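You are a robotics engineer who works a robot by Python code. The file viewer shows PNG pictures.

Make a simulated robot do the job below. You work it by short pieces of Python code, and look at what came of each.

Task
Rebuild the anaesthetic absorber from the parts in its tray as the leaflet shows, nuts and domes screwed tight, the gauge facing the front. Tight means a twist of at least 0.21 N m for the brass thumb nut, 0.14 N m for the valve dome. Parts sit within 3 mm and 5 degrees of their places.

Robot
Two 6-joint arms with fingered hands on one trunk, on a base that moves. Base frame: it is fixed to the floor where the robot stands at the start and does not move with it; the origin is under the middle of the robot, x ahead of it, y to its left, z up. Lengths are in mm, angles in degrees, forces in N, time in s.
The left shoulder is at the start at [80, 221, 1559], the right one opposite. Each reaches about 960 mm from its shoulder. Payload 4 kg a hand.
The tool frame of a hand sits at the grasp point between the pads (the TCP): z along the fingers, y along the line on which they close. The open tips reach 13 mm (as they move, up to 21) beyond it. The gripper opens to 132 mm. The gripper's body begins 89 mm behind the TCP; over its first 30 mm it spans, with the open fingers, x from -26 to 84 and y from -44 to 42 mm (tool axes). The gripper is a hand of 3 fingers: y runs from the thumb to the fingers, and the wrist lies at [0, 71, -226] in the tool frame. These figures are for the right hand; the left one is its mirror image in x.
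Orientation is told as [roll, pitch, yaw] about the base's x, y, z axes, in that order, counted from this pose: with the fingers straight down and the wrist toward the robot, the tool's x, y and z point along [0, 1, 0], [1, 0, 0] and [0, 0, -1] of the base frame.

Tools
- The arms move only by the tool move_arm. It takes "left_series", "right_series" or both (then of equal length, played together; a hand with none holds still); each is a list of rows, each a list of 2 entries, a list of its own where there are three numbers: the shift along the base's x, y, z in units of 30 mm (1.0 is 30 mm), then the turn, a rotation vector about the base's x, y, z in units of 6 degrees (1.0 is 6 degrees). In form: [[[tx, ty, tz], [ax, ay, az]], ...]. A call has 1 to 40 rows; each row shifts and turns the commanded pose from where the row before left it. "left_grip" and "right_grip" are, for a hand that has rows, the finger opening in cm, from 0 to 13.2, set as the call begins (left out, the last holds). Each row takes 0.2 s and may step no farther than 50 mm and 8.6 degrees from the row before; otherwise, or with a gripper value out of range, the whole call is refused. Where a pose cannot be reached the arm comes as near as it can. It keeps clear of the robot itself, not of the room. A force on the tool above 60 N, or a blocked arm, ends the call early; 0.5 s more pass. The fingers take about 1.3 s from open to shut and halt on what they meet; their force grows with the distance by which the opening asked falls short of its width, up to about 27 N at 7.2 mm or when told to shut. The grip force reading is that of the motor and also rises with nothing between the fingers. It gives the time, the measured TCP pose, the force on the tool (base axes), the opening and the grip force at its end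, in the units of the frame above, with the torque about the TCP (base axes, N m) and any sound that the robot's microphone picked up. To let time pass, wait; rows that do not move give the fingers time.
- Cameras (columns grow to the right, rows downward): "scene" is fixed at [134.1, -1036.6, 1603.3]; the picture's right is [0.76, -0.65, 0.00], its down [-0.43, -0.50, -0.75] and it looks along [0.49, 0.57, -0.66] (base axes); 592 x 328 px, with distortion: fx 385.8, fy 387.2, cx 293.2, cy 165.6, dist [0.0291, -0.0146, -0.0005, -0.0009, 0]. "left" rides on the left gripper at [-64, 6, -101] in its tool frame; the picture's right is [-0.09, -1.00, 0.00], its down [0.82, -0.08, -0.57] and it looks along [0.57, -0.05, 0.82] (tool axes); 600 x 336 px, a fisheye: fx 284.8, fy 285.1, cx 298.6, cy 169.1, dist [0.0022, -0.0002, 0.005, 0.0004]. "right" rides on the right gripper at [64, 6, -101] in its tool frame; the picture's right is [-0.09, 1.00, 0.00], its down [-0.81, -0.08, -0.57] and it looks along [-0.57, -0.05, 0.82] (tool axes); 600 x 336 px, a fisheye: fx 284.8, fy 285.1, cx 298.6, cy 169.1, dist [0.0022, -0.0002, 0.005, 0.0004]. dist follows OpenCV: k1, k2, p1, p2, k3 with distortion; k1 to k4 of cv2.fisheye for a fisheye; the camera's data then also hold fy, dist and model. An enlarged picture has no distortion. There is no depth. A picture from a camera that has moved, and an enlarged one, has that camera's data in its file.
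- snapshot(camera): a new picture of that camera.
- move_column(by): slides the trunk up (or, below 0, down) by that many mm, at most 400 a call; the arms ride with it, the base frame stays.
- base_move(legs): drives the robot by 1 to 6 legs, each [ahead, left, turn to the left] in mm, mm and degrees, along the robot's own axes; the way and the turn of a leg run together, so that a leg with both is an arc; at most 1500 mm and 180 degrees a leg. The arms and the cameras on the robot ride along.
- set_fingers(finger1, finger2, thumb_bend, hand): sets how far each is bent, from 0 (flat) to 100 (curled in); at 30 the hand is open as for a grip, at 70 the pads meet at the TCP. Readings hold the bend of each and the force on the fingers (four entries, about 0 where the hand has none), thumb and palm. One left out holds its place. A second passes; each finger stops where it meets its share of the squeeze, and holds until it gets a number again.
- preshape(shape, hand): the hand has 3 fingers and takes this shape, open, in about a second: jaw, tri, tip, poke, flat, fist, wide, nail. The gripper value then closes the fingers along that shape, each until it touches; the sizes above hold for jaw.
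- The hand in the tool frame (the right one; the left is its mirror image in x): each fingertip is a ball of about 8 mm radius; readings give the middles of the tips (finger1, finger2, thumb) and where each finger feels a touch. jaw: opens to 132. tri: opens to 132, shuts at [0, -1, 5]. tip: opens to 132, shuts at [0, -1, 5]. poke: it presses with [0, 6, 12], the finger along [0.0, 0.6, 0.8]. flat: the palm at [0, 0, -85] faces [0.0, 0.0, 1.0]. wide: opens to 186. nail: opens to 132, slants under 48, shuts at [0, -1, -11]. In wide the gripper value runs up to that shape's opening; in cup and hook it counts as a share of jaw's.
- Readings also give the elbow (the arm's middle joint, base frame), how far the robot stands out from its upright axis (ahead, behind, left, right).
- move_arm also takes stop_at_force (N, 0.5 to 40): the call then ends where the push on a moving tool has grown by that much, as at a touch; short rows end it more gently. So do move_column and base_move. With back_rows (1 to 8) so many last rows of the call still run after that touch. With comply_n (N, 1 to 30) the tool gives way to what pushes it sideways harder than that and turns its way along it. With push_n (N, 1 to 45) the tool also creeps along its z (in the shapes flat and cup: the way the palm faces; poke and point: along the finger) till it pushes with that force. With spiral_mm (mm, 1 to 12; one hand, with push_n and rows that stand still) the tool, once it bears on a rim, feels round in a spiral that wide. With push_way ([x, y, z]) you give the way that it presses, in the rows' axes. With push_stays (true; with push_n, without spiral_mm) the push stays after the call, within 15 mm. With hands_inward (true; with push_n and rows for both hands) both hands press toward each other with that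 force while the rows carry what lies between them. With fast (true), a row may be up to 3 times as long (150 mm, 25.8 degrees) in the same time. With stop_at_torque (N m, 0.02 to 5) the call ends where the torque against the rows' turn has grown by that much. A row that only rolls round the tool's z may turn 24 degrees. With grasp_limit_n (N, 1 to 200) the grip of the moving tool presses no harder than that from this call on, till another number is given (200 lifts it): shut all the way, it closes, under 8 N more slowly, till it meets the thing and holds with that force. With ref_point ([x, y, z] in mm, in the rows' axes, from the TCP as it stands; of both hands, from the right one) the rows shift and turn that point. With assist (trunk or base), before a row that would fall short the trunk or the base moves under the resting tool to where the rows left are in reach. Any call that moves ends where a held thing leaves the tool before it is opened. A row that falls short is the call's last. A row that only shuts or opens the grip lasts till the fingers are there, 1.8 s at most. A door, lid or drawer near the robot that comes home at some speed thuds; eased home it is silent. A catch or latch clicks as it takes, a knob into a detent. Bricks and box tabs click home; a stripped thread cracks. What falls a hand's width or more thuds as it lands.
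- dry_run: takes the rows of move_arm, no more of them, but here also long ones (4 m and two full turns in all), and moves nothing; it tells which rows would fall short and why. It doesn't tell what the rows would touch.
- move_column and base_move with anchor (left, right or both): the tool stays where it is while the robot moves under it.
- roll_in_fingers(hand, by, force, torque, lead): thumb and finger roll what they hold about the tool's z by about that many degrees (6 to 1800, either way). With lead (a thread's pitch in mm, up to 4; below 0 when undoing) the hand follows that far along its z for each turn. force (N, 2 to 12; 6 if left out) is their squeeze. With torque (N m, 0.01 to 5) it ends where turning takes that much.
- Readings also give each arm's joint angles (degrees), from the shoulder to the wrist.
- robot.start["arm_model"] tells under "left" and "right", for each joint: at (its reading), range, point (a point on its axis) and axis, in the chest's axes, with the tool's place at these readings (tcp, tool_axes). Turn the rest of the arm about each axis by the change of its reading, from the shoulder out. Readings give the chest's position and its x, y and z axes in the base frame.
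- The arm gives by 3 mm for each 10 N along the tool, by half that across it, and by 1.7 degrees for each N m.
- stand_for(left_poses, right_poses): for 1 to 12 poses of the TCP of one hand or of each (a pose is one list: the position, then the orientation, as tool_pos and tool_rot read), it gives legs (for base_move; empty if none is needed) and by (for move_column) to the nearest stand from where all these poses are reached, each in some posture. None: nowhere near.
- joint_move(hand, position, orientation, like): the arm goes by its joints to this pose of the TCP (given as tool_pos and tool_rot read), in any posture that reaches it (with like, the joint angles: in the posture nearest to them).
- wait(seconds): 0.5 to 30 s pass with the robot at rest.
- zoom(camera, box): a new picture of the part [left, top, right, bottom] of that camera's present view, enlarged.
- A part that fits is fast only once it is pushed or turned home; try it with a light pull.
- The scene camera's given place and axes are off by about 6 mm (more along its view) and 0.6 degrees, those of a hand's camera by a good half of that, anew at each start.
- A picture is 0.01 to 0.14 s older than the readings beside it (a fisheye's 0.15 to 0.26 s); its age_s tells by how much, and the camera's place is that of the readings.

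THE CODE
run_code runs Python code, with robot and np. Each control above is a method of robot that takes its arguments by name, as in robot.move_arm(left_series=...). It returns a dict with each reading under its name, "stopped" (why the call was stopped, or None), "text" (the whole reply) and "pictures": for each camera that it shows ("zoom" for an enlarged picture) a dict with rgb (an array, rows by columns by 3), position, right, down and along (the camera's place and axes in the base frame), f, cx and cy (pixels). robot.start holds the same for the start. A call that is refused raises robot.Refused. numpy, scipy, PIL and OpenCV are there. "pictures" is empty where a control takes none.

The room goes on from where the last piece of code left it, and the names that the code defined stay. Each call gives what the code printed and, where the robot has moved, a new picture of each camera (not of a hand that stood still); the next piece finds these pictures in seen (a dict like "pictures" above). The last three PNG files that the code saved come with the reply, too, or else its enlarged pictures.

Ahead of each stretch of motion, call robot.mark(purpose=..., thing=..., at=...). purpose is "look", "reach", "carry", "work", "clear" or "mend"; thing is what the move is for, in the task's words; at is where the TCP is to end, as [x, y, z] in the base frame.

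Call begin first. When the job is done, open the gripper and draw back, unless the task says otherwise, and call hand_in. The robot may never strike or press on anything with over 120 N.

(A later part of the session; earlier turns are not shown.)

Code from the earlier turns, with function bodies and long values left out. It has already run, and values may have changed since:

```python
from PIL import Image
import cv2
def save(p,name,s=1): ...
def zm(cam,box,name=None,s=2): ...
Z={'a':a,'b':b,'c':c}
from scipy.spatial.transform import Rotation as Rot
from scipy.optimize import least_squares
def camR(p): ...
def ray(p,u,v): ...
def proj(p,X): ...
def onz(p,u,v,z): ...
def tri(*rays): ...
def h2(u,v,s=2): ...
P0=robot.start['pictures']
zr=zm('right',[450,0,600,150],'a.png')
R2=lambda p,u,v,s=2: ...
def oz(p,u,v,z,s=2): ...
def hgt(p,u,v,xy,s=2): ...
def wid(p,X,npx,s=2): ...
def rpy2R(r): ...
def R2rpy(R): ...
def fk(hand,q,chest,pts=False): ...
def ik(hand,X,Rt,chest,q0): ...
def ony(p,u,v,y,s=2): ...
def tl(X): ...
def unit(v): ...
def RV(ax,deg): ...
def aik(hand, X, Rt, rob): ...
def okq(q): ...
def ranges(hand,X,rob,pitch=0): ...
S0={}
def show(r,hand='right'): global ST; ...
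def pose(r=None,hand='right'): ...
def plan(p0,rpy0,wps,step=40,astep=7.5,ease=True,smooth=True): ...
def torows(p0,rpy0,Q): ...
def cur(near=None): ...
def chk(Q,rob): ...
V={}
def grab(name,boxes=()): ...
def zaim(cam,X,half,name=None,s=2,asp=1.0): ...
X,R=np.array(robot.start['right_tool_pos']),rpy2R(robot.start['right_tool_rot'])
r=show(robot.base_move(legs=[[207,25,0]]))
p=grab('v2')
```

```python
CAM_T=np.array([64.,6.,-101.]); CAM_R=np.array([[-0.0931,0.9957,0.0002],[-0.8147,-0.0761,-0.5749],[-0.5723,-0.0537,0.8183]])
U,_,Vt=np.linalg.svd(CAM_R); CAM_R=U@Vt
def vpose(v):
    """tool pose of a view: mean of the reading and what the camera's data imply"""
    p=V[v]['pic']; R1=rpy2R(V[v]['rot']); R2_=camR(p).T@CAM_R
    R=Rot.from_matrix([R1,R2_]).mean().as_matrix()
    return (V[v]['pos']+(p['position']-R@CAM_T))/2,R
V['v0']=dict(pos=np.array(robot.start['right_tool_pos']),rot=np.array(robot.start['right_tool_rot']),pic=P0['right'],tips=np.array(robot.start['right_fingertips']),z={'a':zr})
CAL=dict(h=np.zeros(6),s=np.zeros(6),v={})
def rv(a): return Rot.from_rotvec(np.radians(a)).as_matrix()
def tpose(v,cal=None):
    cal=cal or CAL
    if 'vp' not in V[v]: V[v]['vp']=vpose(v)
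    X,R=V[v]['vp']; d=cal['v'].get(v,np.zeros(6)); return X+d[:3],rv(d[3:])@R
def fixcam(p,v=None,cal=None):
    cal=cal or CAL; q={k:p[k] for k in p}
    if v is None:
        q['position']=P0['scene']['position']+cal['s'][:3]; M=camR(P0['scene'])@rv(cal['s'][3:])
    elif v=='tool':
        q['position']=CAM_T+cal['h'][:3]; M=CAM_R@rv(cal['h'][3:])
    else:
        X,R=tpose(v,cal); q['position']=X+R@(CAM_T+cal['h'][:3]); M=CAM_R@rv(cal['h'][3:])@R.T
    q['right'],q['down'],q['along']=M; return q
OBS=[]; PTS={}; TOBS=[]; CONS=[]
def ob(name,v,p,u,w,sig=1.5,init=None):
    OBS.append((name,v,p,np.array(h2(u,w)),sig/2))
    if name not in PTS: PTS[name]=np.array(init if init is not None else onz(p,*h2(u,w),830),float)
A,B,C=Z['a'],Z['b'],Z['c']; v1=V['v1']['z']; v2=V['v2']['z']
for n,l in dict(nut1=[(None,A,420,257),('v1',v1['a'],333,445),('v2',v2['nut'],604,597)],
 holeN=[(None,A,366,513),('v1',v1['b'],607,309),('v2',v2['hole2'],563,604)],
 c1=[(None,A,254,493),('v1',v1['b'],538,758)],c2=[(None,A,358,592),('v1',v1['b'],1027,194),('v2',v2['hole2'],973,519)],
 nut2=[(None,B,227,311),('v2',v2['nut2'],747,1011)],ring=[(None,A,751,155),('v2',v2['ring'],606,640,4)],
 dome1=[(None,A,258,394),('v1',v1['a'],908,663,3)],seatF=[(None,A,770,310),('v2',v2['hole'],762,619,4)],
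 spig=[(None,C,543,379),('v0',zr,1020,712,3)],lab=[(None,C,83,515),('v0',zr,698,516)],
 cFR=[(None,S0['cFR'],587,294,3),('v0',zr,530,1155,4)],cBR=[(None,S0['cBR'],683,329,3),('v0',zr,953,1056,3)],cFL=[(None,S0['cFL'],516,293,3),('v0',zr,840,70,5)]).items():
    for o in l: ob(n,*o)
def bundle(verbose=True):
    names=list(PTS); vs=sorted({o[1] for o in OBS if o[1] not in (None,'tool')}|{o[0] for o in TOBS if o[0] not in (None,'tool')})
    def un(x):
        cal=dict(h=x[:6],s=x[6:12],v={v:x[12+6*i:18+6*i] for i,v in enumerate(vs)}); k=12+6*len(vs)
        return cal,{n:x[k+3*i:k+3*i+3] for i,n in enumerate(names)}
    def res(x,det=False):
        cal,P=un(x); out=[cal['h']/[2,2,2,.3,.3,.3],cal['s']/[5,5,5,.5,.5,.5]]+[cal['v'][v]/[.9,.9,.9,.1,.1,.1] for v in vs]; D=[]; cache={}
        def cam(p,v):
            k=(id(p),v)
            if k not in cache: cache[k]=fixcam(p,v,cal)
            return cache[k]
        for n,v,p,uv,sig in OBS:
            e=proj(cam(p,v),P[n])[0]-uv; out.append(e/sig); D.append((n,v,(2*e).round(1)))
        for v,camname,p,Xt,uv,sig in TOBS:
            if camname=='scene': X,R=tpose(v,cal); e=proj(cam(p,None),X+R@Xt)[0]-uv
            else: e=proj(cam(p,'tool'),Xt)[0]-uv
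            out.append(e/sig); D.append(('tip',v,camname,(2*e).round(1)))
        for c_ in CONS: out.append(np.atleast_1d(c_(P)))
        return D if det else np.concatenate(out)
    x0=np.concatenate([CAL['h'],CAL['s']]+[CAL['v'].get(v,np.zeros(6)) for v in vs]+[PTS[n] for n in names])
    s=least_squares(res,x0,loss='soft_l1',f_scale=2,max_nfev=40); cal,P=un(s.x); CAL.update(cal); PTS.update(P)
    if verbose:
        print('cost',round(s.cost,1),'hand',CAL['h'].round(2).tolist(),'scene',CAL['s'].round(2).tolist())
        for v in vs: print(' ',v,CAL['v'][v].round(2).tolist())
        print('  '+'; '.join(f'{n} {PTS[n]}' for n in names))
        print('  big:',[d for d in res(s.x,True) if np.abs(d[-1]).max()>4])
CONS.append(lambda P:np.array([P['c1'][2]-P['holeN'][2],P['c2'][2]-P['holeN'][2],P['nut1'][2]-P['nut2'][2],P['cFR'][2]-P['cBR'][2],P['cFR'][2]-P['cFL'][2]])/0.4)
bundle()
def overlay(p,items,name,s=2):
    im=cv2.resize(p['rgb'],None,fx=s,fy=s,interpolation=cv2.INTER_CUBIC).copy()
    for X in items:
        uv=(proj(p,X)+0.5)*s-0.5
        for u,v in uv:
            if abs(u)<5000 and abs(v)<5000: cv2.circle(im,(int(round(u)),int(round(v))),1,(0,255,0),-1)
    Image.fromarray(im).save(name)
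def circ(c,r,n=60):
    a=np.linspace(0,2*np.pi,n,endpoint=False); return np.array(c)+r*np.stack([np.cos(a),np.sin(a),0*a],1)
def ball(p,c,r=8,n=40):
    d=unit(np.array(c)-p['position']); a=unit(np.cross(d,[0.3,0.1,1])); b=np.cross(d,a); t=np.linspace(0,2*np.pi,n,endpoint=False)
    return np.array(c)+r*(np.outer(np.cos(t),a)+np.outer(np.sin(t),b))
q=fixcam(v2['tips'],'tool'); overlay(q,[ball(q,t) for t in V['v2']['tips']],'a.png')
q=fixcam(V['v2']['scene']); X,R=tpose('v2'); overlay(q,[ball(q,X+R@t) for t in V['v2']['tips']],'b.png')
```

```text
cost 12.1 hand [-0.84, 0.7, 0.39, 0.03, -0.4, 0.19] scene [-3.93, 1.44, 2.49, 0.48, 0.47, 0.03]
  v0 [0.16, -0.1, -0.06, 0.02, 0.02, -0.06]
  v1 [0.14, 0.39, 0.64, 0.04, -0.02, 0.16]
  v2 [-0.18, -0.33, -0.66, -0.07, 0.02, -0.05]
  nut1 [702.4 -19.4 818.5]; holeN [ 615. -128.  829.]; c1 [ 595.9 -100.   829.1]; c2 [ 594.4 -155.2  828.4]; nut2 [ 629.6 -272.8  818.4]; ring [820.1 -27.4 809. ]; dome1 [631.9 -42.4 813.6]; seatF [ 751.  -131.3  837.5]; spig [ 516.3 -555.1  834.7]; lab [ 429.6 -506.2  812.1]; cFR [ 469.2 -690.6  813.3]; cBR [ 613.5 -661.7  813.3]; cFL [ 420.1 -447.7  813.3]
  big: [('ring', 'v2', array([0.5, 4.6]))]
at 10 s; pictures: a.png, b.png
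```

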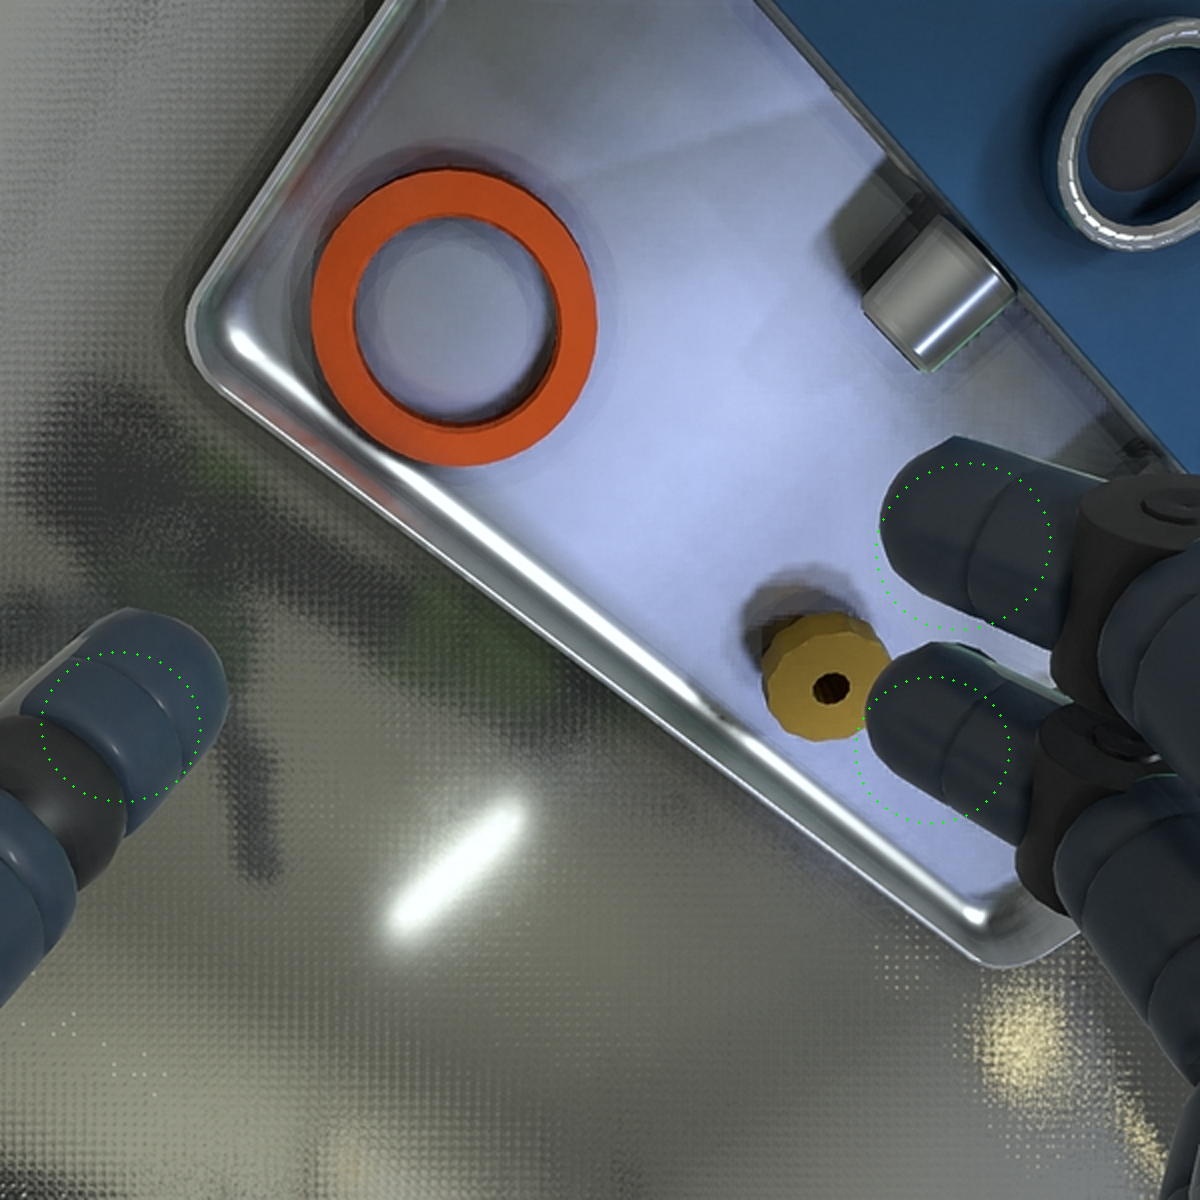

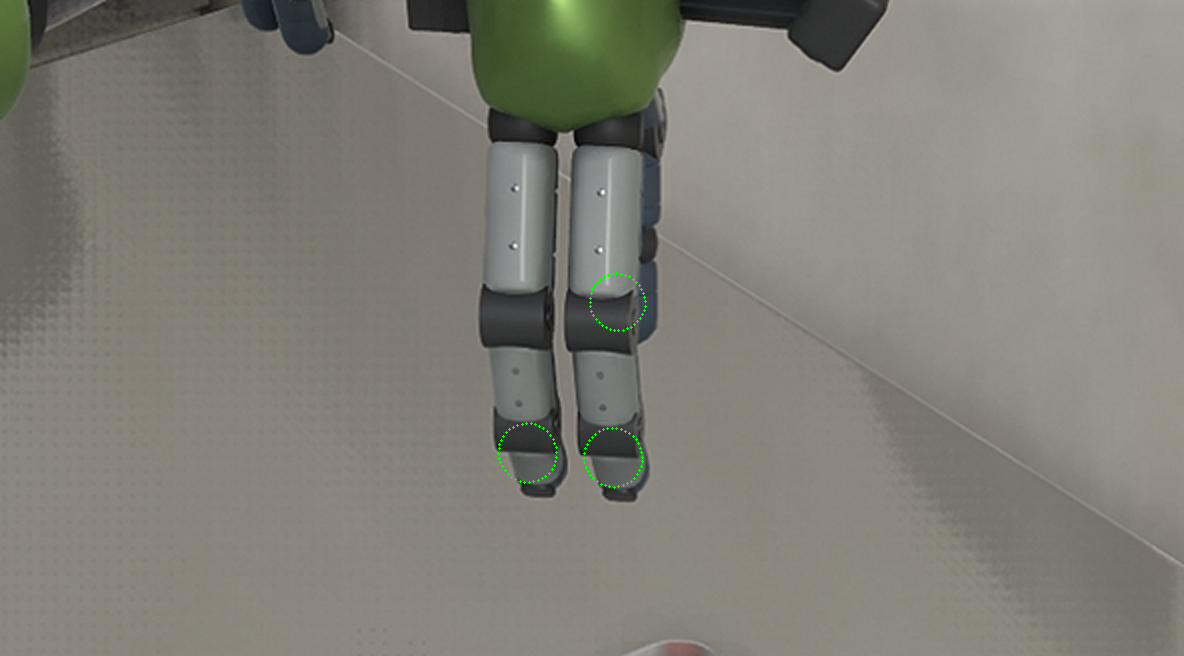

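```python
def tob(v,cam,p,Xt,u,w,sig): TOBS.append((v,cam,p,np.array(Xt,float),np.array(h2(u,w)),sig/2))
t=V['v2']['tips']
tob('tool','right',v2['tips'],t[0],962,520,7); tob('tool','right',v2['tips'],t[1],940,720,7); tob('tool','right',v2['tips'],t[2],152,685,12)
tob('v2','scene',V['v2']['scene'],t[0],620,466,3); tob('v2','scene',V['v2']['scene'],t[1],537,462,3)
bundle()
q=fixcam(V['v1']['scene']); X,R=tpose('v1'); overlay(q,[ball(q,X+R@t) for t in V['v1']['tips']],'b.png')
q=fixcam(v2['ring'],'v2'); c_=PTS['ring']; overlay(q,[circ(c_,29),circ(c_,21)],'a.png')
q=fixcam(v2['tips'],'tool'); overlay(q,[ball(q,t) for t in V['v2']['tips']],'c.png')
```

```text
cost 16.3 hand [-2.59, -0.59, -2.41, 0.04, -0.4, 0.25] scene [-6.01, -0.56, 4.0, 0.41, 0.56, -0.05]
  v0 [0.21, 0.14, 0.16, 0.03, 0.01, -0.04]
  v1 [-0.21, 0.14, 0.52, 0.03, -0.01, 0.15]
  v2 [0.17, -0.27, -0.87, -0.06, 0.01, -0.05]
  nut1 [701.8 -17.1 820.2]; holeN [ 614.1 -126.2  830.7]; c1 [594.9 -98.1 830.7]; c2 [ 593.5 -153.6  830.1]; nut2 [ 629.  -271.5  820.1]; ring [819.9 -24.9 810.8]; dome1 [631.1 -40.3 815.3]; seatF [ 750.7 -129.4  839.3]; spig [ 514.4 -556.2  838.4]; lab [ 427.6 -507.7  816. ]; cFR [ 467.5 -691.6  817. ]; cBR [ 611.7 -662.5  817. ]; cFL [ 418.2 -449.2  817. ]
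  big: [('ring', 'v2', array([0.6, 5.5])), ('tip', 'tool', 'right', array([ 4.8, -1.6])), ('tip', 'tool', 'right', array([-4.3,  1.8])), ('tip', 'tool', 'right', array([-16.2,  12.9]))]
at 10 s; pictures: b.png, a.png, c.png
```

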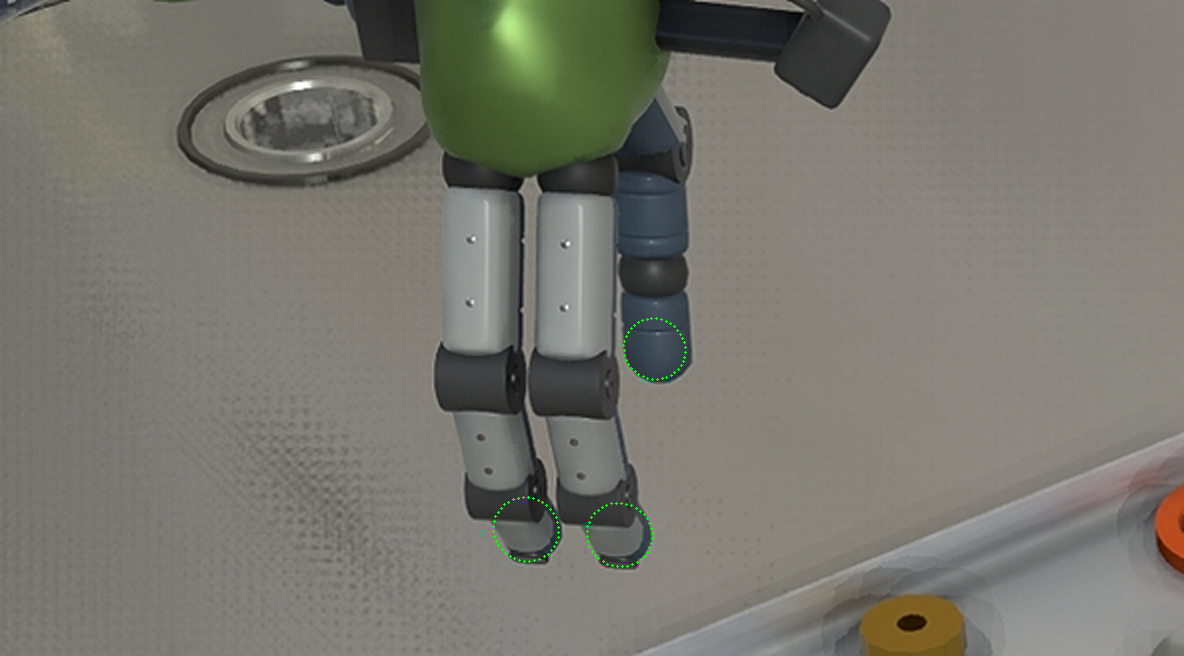

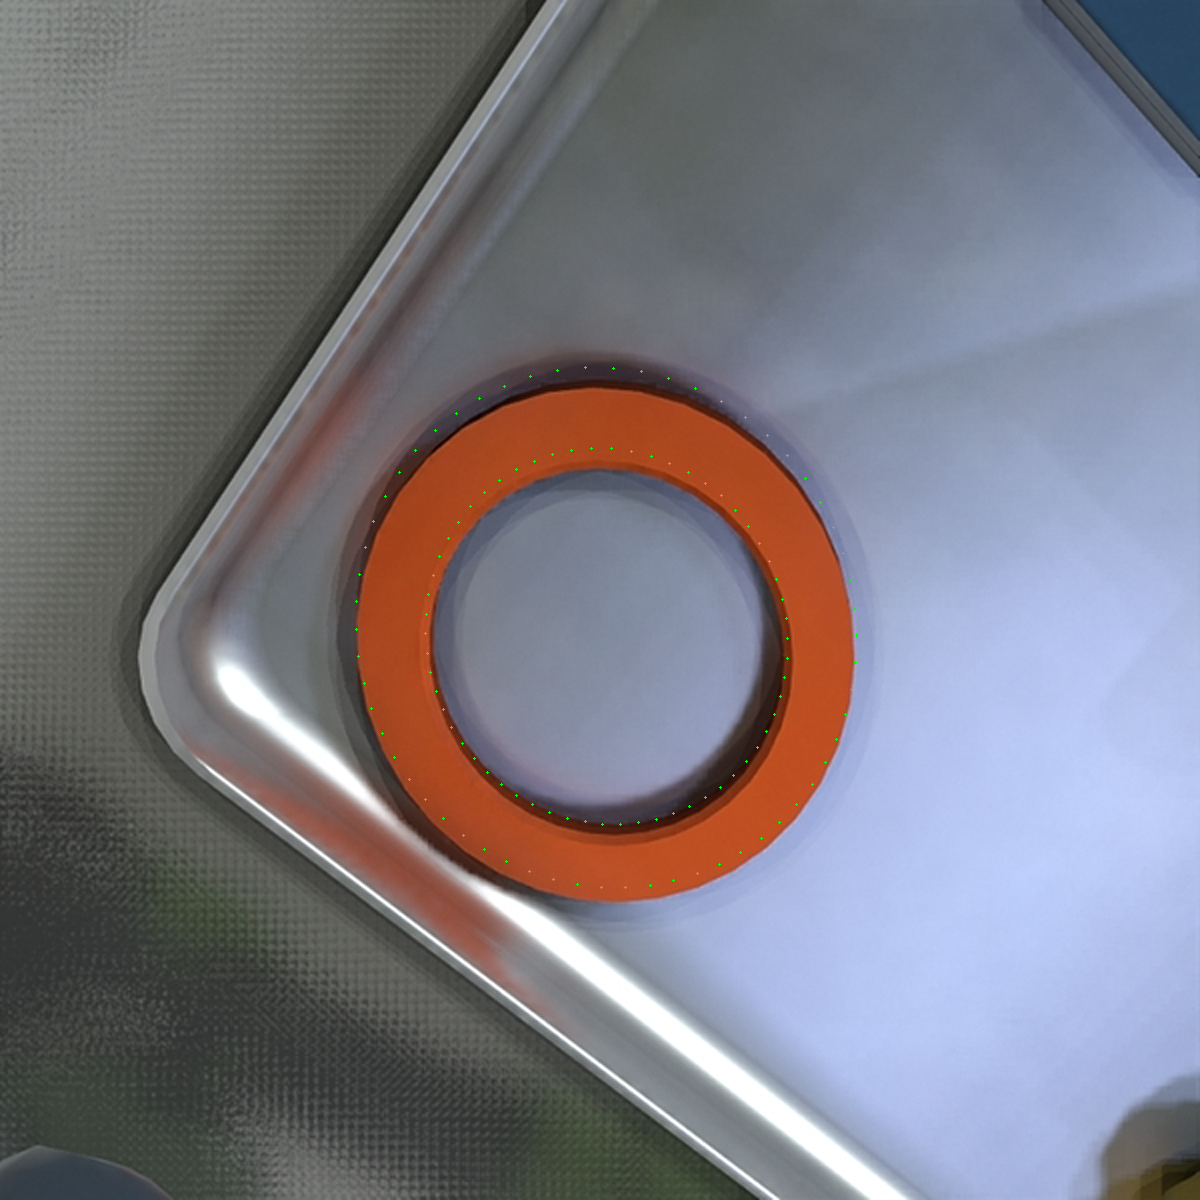

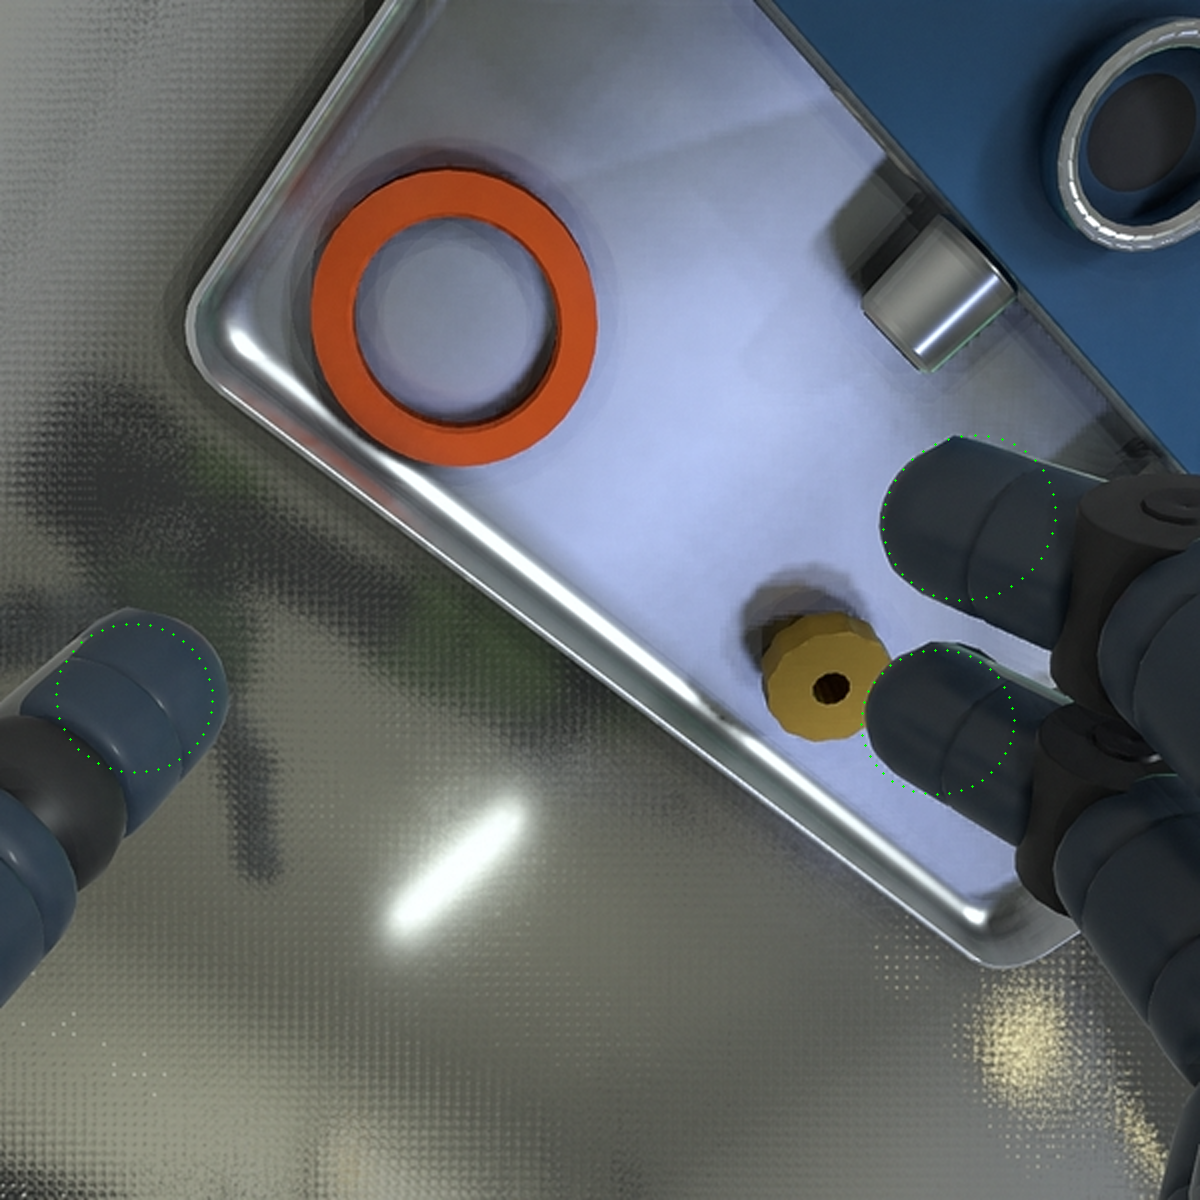

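```python
def fitc(q,pts,z,r=None):
    P=np.array([onz(q,*h2(u,w),z) for u,w in pts])[:,:2]
    if r is None:
        s=least_squares(lambda x:np.linalg.norm(P-x[:2],axis=1)-x[2],np.r_[P.mean(0),10]); rr=s.x[2]
    else:
        s=least_squares(lambda x:np.linalg.norm(P-x[:2],axis=1)-r,P.mean(0)); rr=r
    c=np.r_[s.x[:2],z]; return c,round(rr,2),round(float(np.abs(s.fun).max()),2),((proj(q,c)[0]+.5)*2-.5).round(1)
def setob(name,v,p,u,w,sig=1.5):
    OBS[:]=[o for o in OBS if not(o[0]==name and o[1]==v and o[2] is p)]; ob(name,v,p,u,w,sig)
q=fixcam(v2['ring'],'v2'); c_=fitc(q,[(358,630),(600,388),(853,655),(620,902),(430,453),(780,463),(790,825)],810.8); print(c_)
setob('ring','v2',v2['ring'],*c_[3],2)
q=fixcam(v2['hole'],'v2'); c_=fitc(q,[(598,665),(800,443),(926,565),(718,796)],838.5); print(c_); setob('seatF','v2',v2['hole'],*c_[3],3)
q=fixcam(v1['a'],'v1'); c_=fitc(q,[(752,655),(895,503),(1064,675),(920,828)],815.3); print(c_); setob('dome1','v1',v1['a'],*c_[3],2)
t=V['v1']['tips']; tob('v1','scene',V['v1']['scene'],t[0],619,535,3); tob('v1','scene',V['v1']['scene'],t[1],528,530,3); tob('v1','scene',V['v1']['scene'],t[2],657,350,3)
bundle()
qa=fixcam(A); q2=fixcam(v2['ring'],'v2'); q1=fixcam(v1['c'],'v1')
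for z in (820,823,826):
    print(z,'+y rim: v2',oz(q2,200,765,z),oz(q2,775,1200,z),'v1',oz(q1,0,325,z),'scene',oz(qa,100,308,z),oz(qa,750,44,z))
    print('   +x rim: v2',oz(q2,545,0,z),oz(q2,160,585,z),'scene',oz(qa,820,50,z),oz(qa,945,138,z),'corner',oz(q2,139,655,z),oz(q2,160,655,z))
print('ring bottom', hgt(qa,751,221,PTS['ring'][:2]-29*unit(PTS['ring'][:2]-qa['position'][:2])),hgt(qa,751,206,PTS['ring'][:2]-29*unit(PTS['ring'][:2]-qa['position'][:2])))
for n,uv,r_ in [('nut1',(421,314),15),('dome1',(258,466),22),('seatF',(770,364),17)]: print(n,hgt(qa,*uv,PTS[n][:2]-r_*unit(PTS[n][:2]-qa['position'][:2])))
```

```text
(array([818.7, -23.5, 810.8]), np.float64(28.97), 0.29, array([606.9, 661.7]))
(array([ 749.6, -128.8,  838.5]), np.float64(17.11), 0.01, array([759.5, 628.3]))
(array([630.4, -39.4, 815.3]), np.float64(21.48), 0.02, array([908.9, 674.3]))
cost 12.7 hand [-2.29, -0.51, -2.66, 0.02, -0.34, 0.17] scene [-3.81, -2.39, 2.61, 0.29, 0.5, -0.14]
  v0 [0.27, 0.14, 0.17, 0.03, 0.0, -0.04]
  v1 [-0.36, 0.32, 0.46, 0.05, 0.01, 0.14]
  v2 [0.2, -0.4, -0.76, -0.08, -0.01, -0.08]
  nut1 [701.8 -16.9 820.3]; holeN [ 613.9 -126.   830.9]; c1 [594.8 -97.9 830.9]; c2 [ 593.3 -153.4  830.3]; nut2 [ 628.6 -271.4  820.2]; ring [818.9 -23.6 811. ]; dome1 [630.3 -39.2 815.4]; seatF [ 750.  -128.8  839.5]; spig [ 514.4 -556.5  838.7]; lab [ 427.8 -507.8  816.2]; cFR [ 467.6 -691.9  817.5]; cBR [ 611.4 -662.7  817.5]; cFL [ 418.2 -449.5  817.5]
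  big: [('tip', 'tool', 'right', array([-4.8,  1.3])), ('tip', 'tool', 'right', array([-14.4,  13.4]))]
820 +y rim: v2 [849.2  13.5 820. ] [761.1  14.9 820. ] v1 [833.7  15.2 820. ] scene [614.6  21.9 820. ] [849.1  17.3 820. ]
   +x rim: v2 [861.5 -70.7 820. ] [862.9  -0.9 820. ] scene [864.2   0.1 820. ] [863.2 -66.  820. ] corner [860.9   7.1 820. ] [859.1   5.6 820. ]
823 +y rim: v2 [849.2  12.3 823. ] [762.2  13.6 823. ] v1 [831.2  13.6 823. ] scene [612.7  17.9 823. ] [846.4  13.3 823. ]
   +x rim: v2 [861.3 -70.8 823. ] [862.6  -1.9 823. ] scene [861.4  -3.9 823. ] [860.4 -69.7 823. ] corner [860.7   6.  823. ] [858.9   4.5 823. ]
826 +y rim: v2 [849.2  11.  826. ] [763.3  12.4 826. ] v1 [828.7  12.  826. ] scene [610.9  13.8 826. ] [843.7   9.2 826. ]
   +x rim: v2 [861.1 -71.  826. ] [862.4  -3.  826. ] scene [858.6  -7.9 826. ] [857.6 -73.4 826. ] corner [860.5   4.9 826. ] [858.7   3.4 826. ]
ring bottom [801.4 -46.8 805.8] [801.7 -47.  811.3]
nut1 [692.6 -29.  810.2]
dome1 [617.6 -57.4 805.9]
seatF [ 739.9 -142.4  832.5]
at 10 s; pictures: none, as the robot has not moved
```

```python
def here(v=None,near=None):
    X,R=tpose(v) if v else pose()
    r=R2rpy(R)
    if near is not None: r[2]+=360*round((near-r[2])/360)
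    return X,r
ROB=(211,25,1557)
NOW={}
def go(wps,grip=None,start=None,step=40,astep=7.5,dry=False,ease=True,pre=0,post=0,**kw):
    p0,r0=start if start is not None else NOW['pose']
    Q=plan(p0,r0,wps,step,astep,ease=ease); rows=[[[0,0,0],[0,0,0]]]*pre+torows(p0,r0,Q)+[[[0,0,0],[0,0,0]]]*post
    if dry:
        chk(Q,ROB); print(len(rows),robot.dry_run(right_series=rows)['text']); return
    if grip is not None: kw['right_grip']=grip
    r=show(robot.move_arm(right_series=rows,**kw))
    if r['stopped'] or 'push_n' in kw: NOW['pose']=here(near=Q[-1][5])
    else: NOW['pose']=(Q[-1][:3].copy(),Q[-1][3:].copy())
    print('  cmd',Q[-1]); return r
def view(name):
    p=grab(name); V[name]['z']={}; X,R=tpose(name); print(name,'pose',X,R2rpy(R)); return V[name]['z']
def zh(v,key,X,half,name=None):
    V[v]['z'][key]=p=zaim('right',X,half,name); return p
def zsn(X,name=None,half=49):
    u,w=proj(fixcam(P0['scene']),X)[0]; u=int(np.clip(u,half,592-half)); hh=int(half*.55); w=int(np.clip(w,hh,328-hh))
    return zm('scene',[u-half,w-hh,u+half,w+hh],name)
NOW['pose']=here('v2'); print(NOW)
robot.mark(purpose='reach',thing='seal ring',at=[808.6,-31.4,819])
r=go([((808.6,-31.4,842),(0,0,-143))],grip=8.6,step=30)
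view('v3'); p=zh('v3','ring',(825,-20,811),110,'a.png')
V['v3']['scene']=zsn((825,-20,820),'b.png')
```

```text
{'pose': (array([806.3, -35. , 952.1]), array([  -0.1,   -0.1, -135.2]))}
t 11.2 stopped: None
  tool_pos [809.9, -33.4, 842.2] | tool_rot [-0.2, -0.3, -142.6] | wrist_force [-0.4, 1.0, -0.7] | wrist_torque [-0.03, 0.02, -0.02] | grip_width 86.5 | grasp_force 0.0 | finger forces [0.0, 0.1, 0.0, 0.1, 0.1, 0.1] | fingertips [[11.6, 50.7, 4.8], [-11.8, 50.7, 4.7], [0.1, -51.8, 3.8]] | joint angles [-14.5, 20.7, 0.0, 49.5, 25.5, -35.3, 140.9]
  >> right joints allow a turn about the tool's z of: [10.0, -50.0]
  cmd [ 808.6  -31.4  842.     0.     0.  -143. ]
v3 pose [809.7 -33.  843.1] [  -0.2   -0.3 -142.6]
at 11 s; pictures: scene, right, a.png, b.png
```

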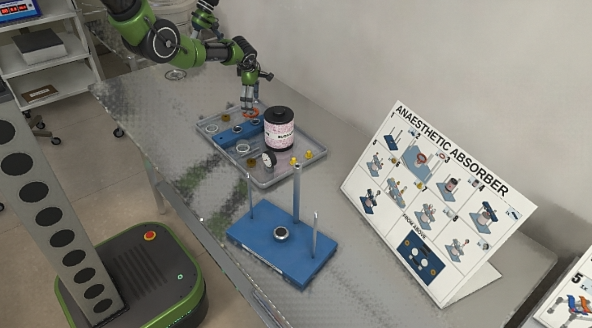

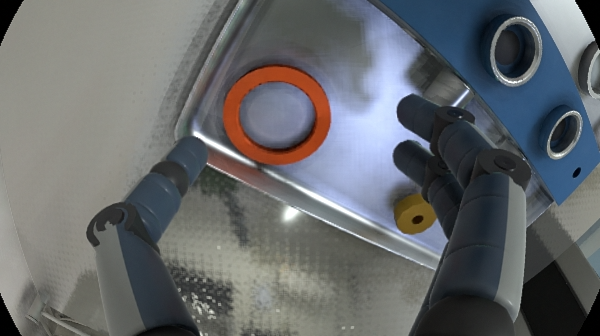

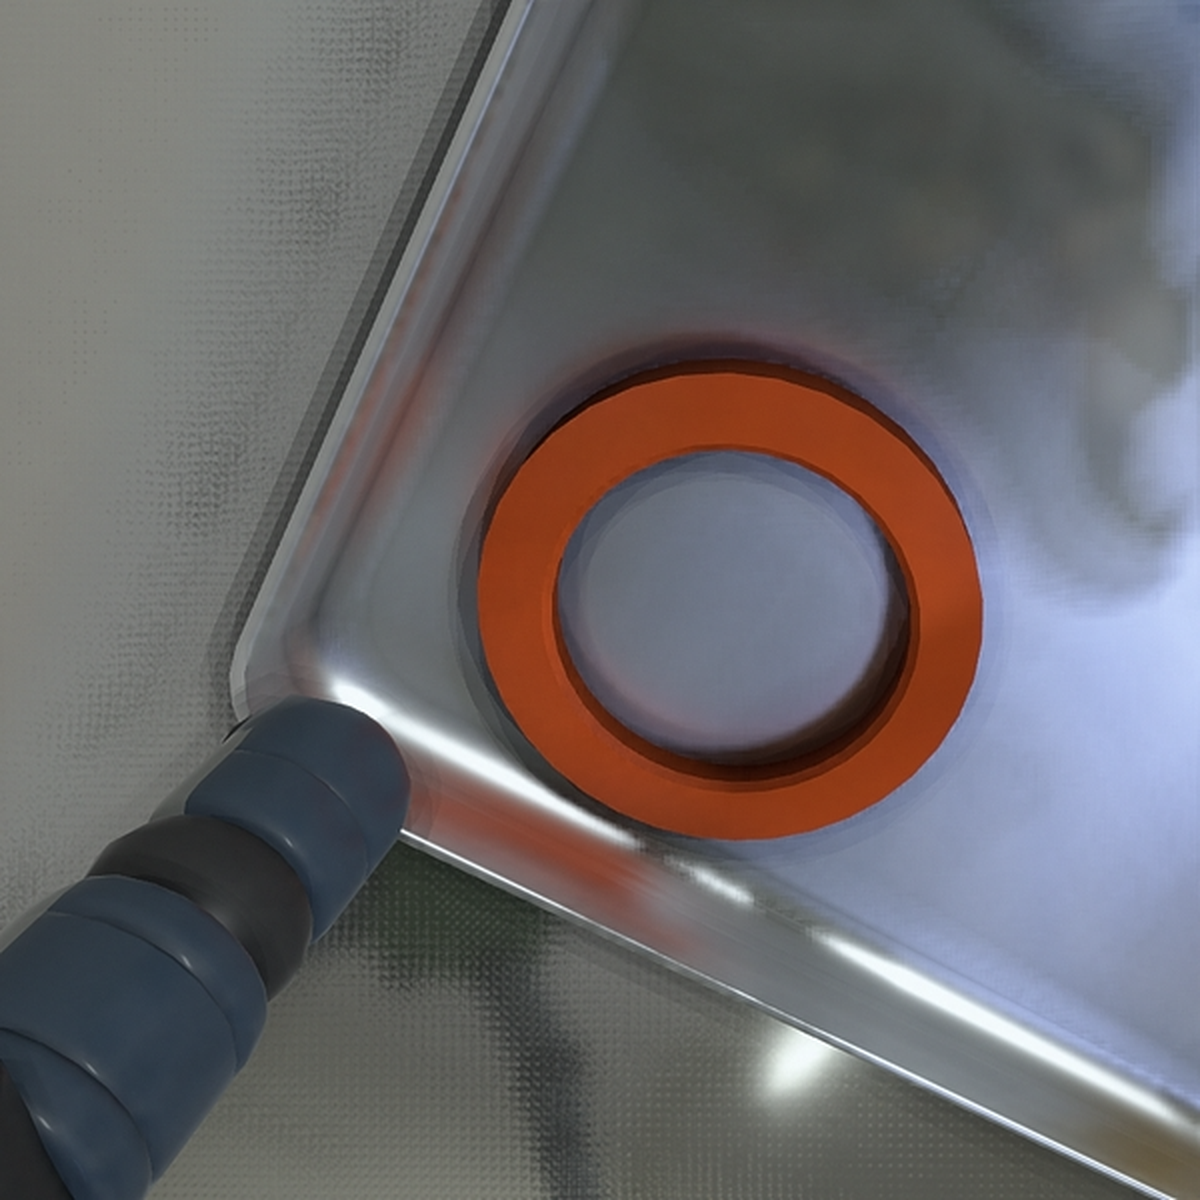

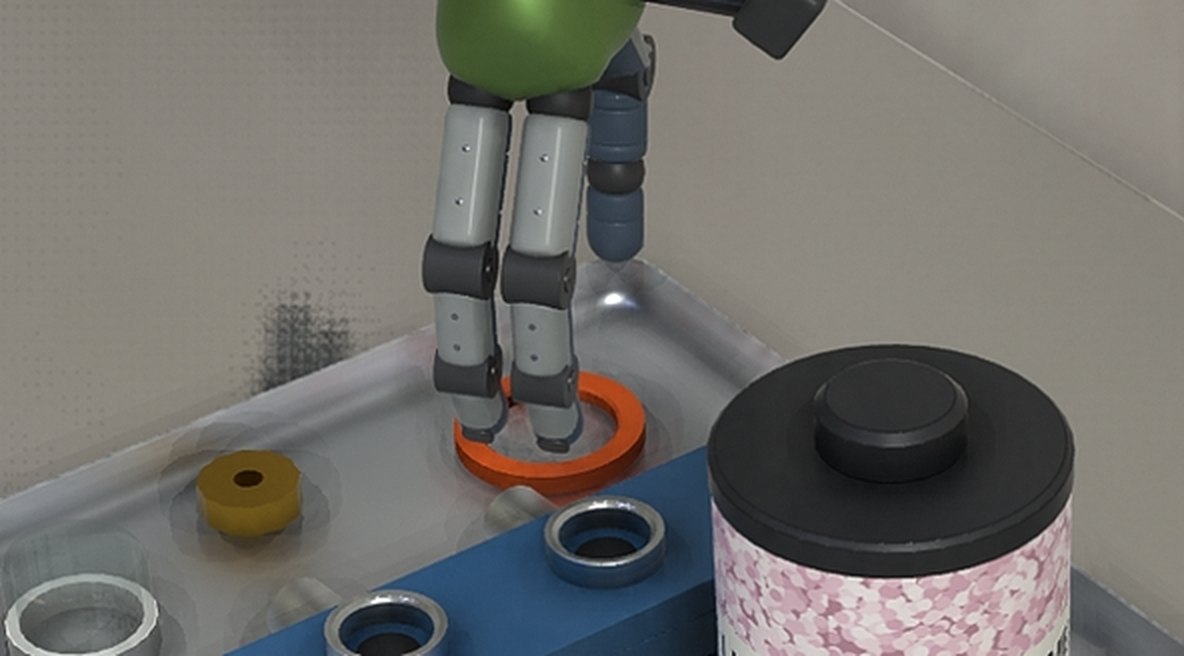

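```python
p=V['v3']['z']['ring']; q=fixcam(p,'v3')
c_=fitc(q,[(478,595),(725,373),(983,610),(745,840),(560,440),(900,445),(900,785),(570,785)],811); print(c_)
setob('ring','v3',p,*c_[3],2)
t=V['v3']['tips']; tob('v3','scene',V['v3']['scene'],t[2],616,234,3); tob('v3','scene',V['v3']['scene'],t[0],556,418,4); tob('v3','scene',V['v3']['scene'],t[1],482,410,4)
tob('tool','right',p,t[2],318,785,14)
p2=zh('v3','nut',PTS['nut1'],35,'a.png'); p3=zh('v3','seat',PTS['seatF'],45,'b.png'); p4=zh('v3','hole',PTS['holeN'],25,'c.png')
```

```text
(array([818.8, -25.8, 811. ]), np.float64(28.53), 0.62, array([731.8, 634.9]))
at 11 s; pictures: a.png, b.png, c.png
```

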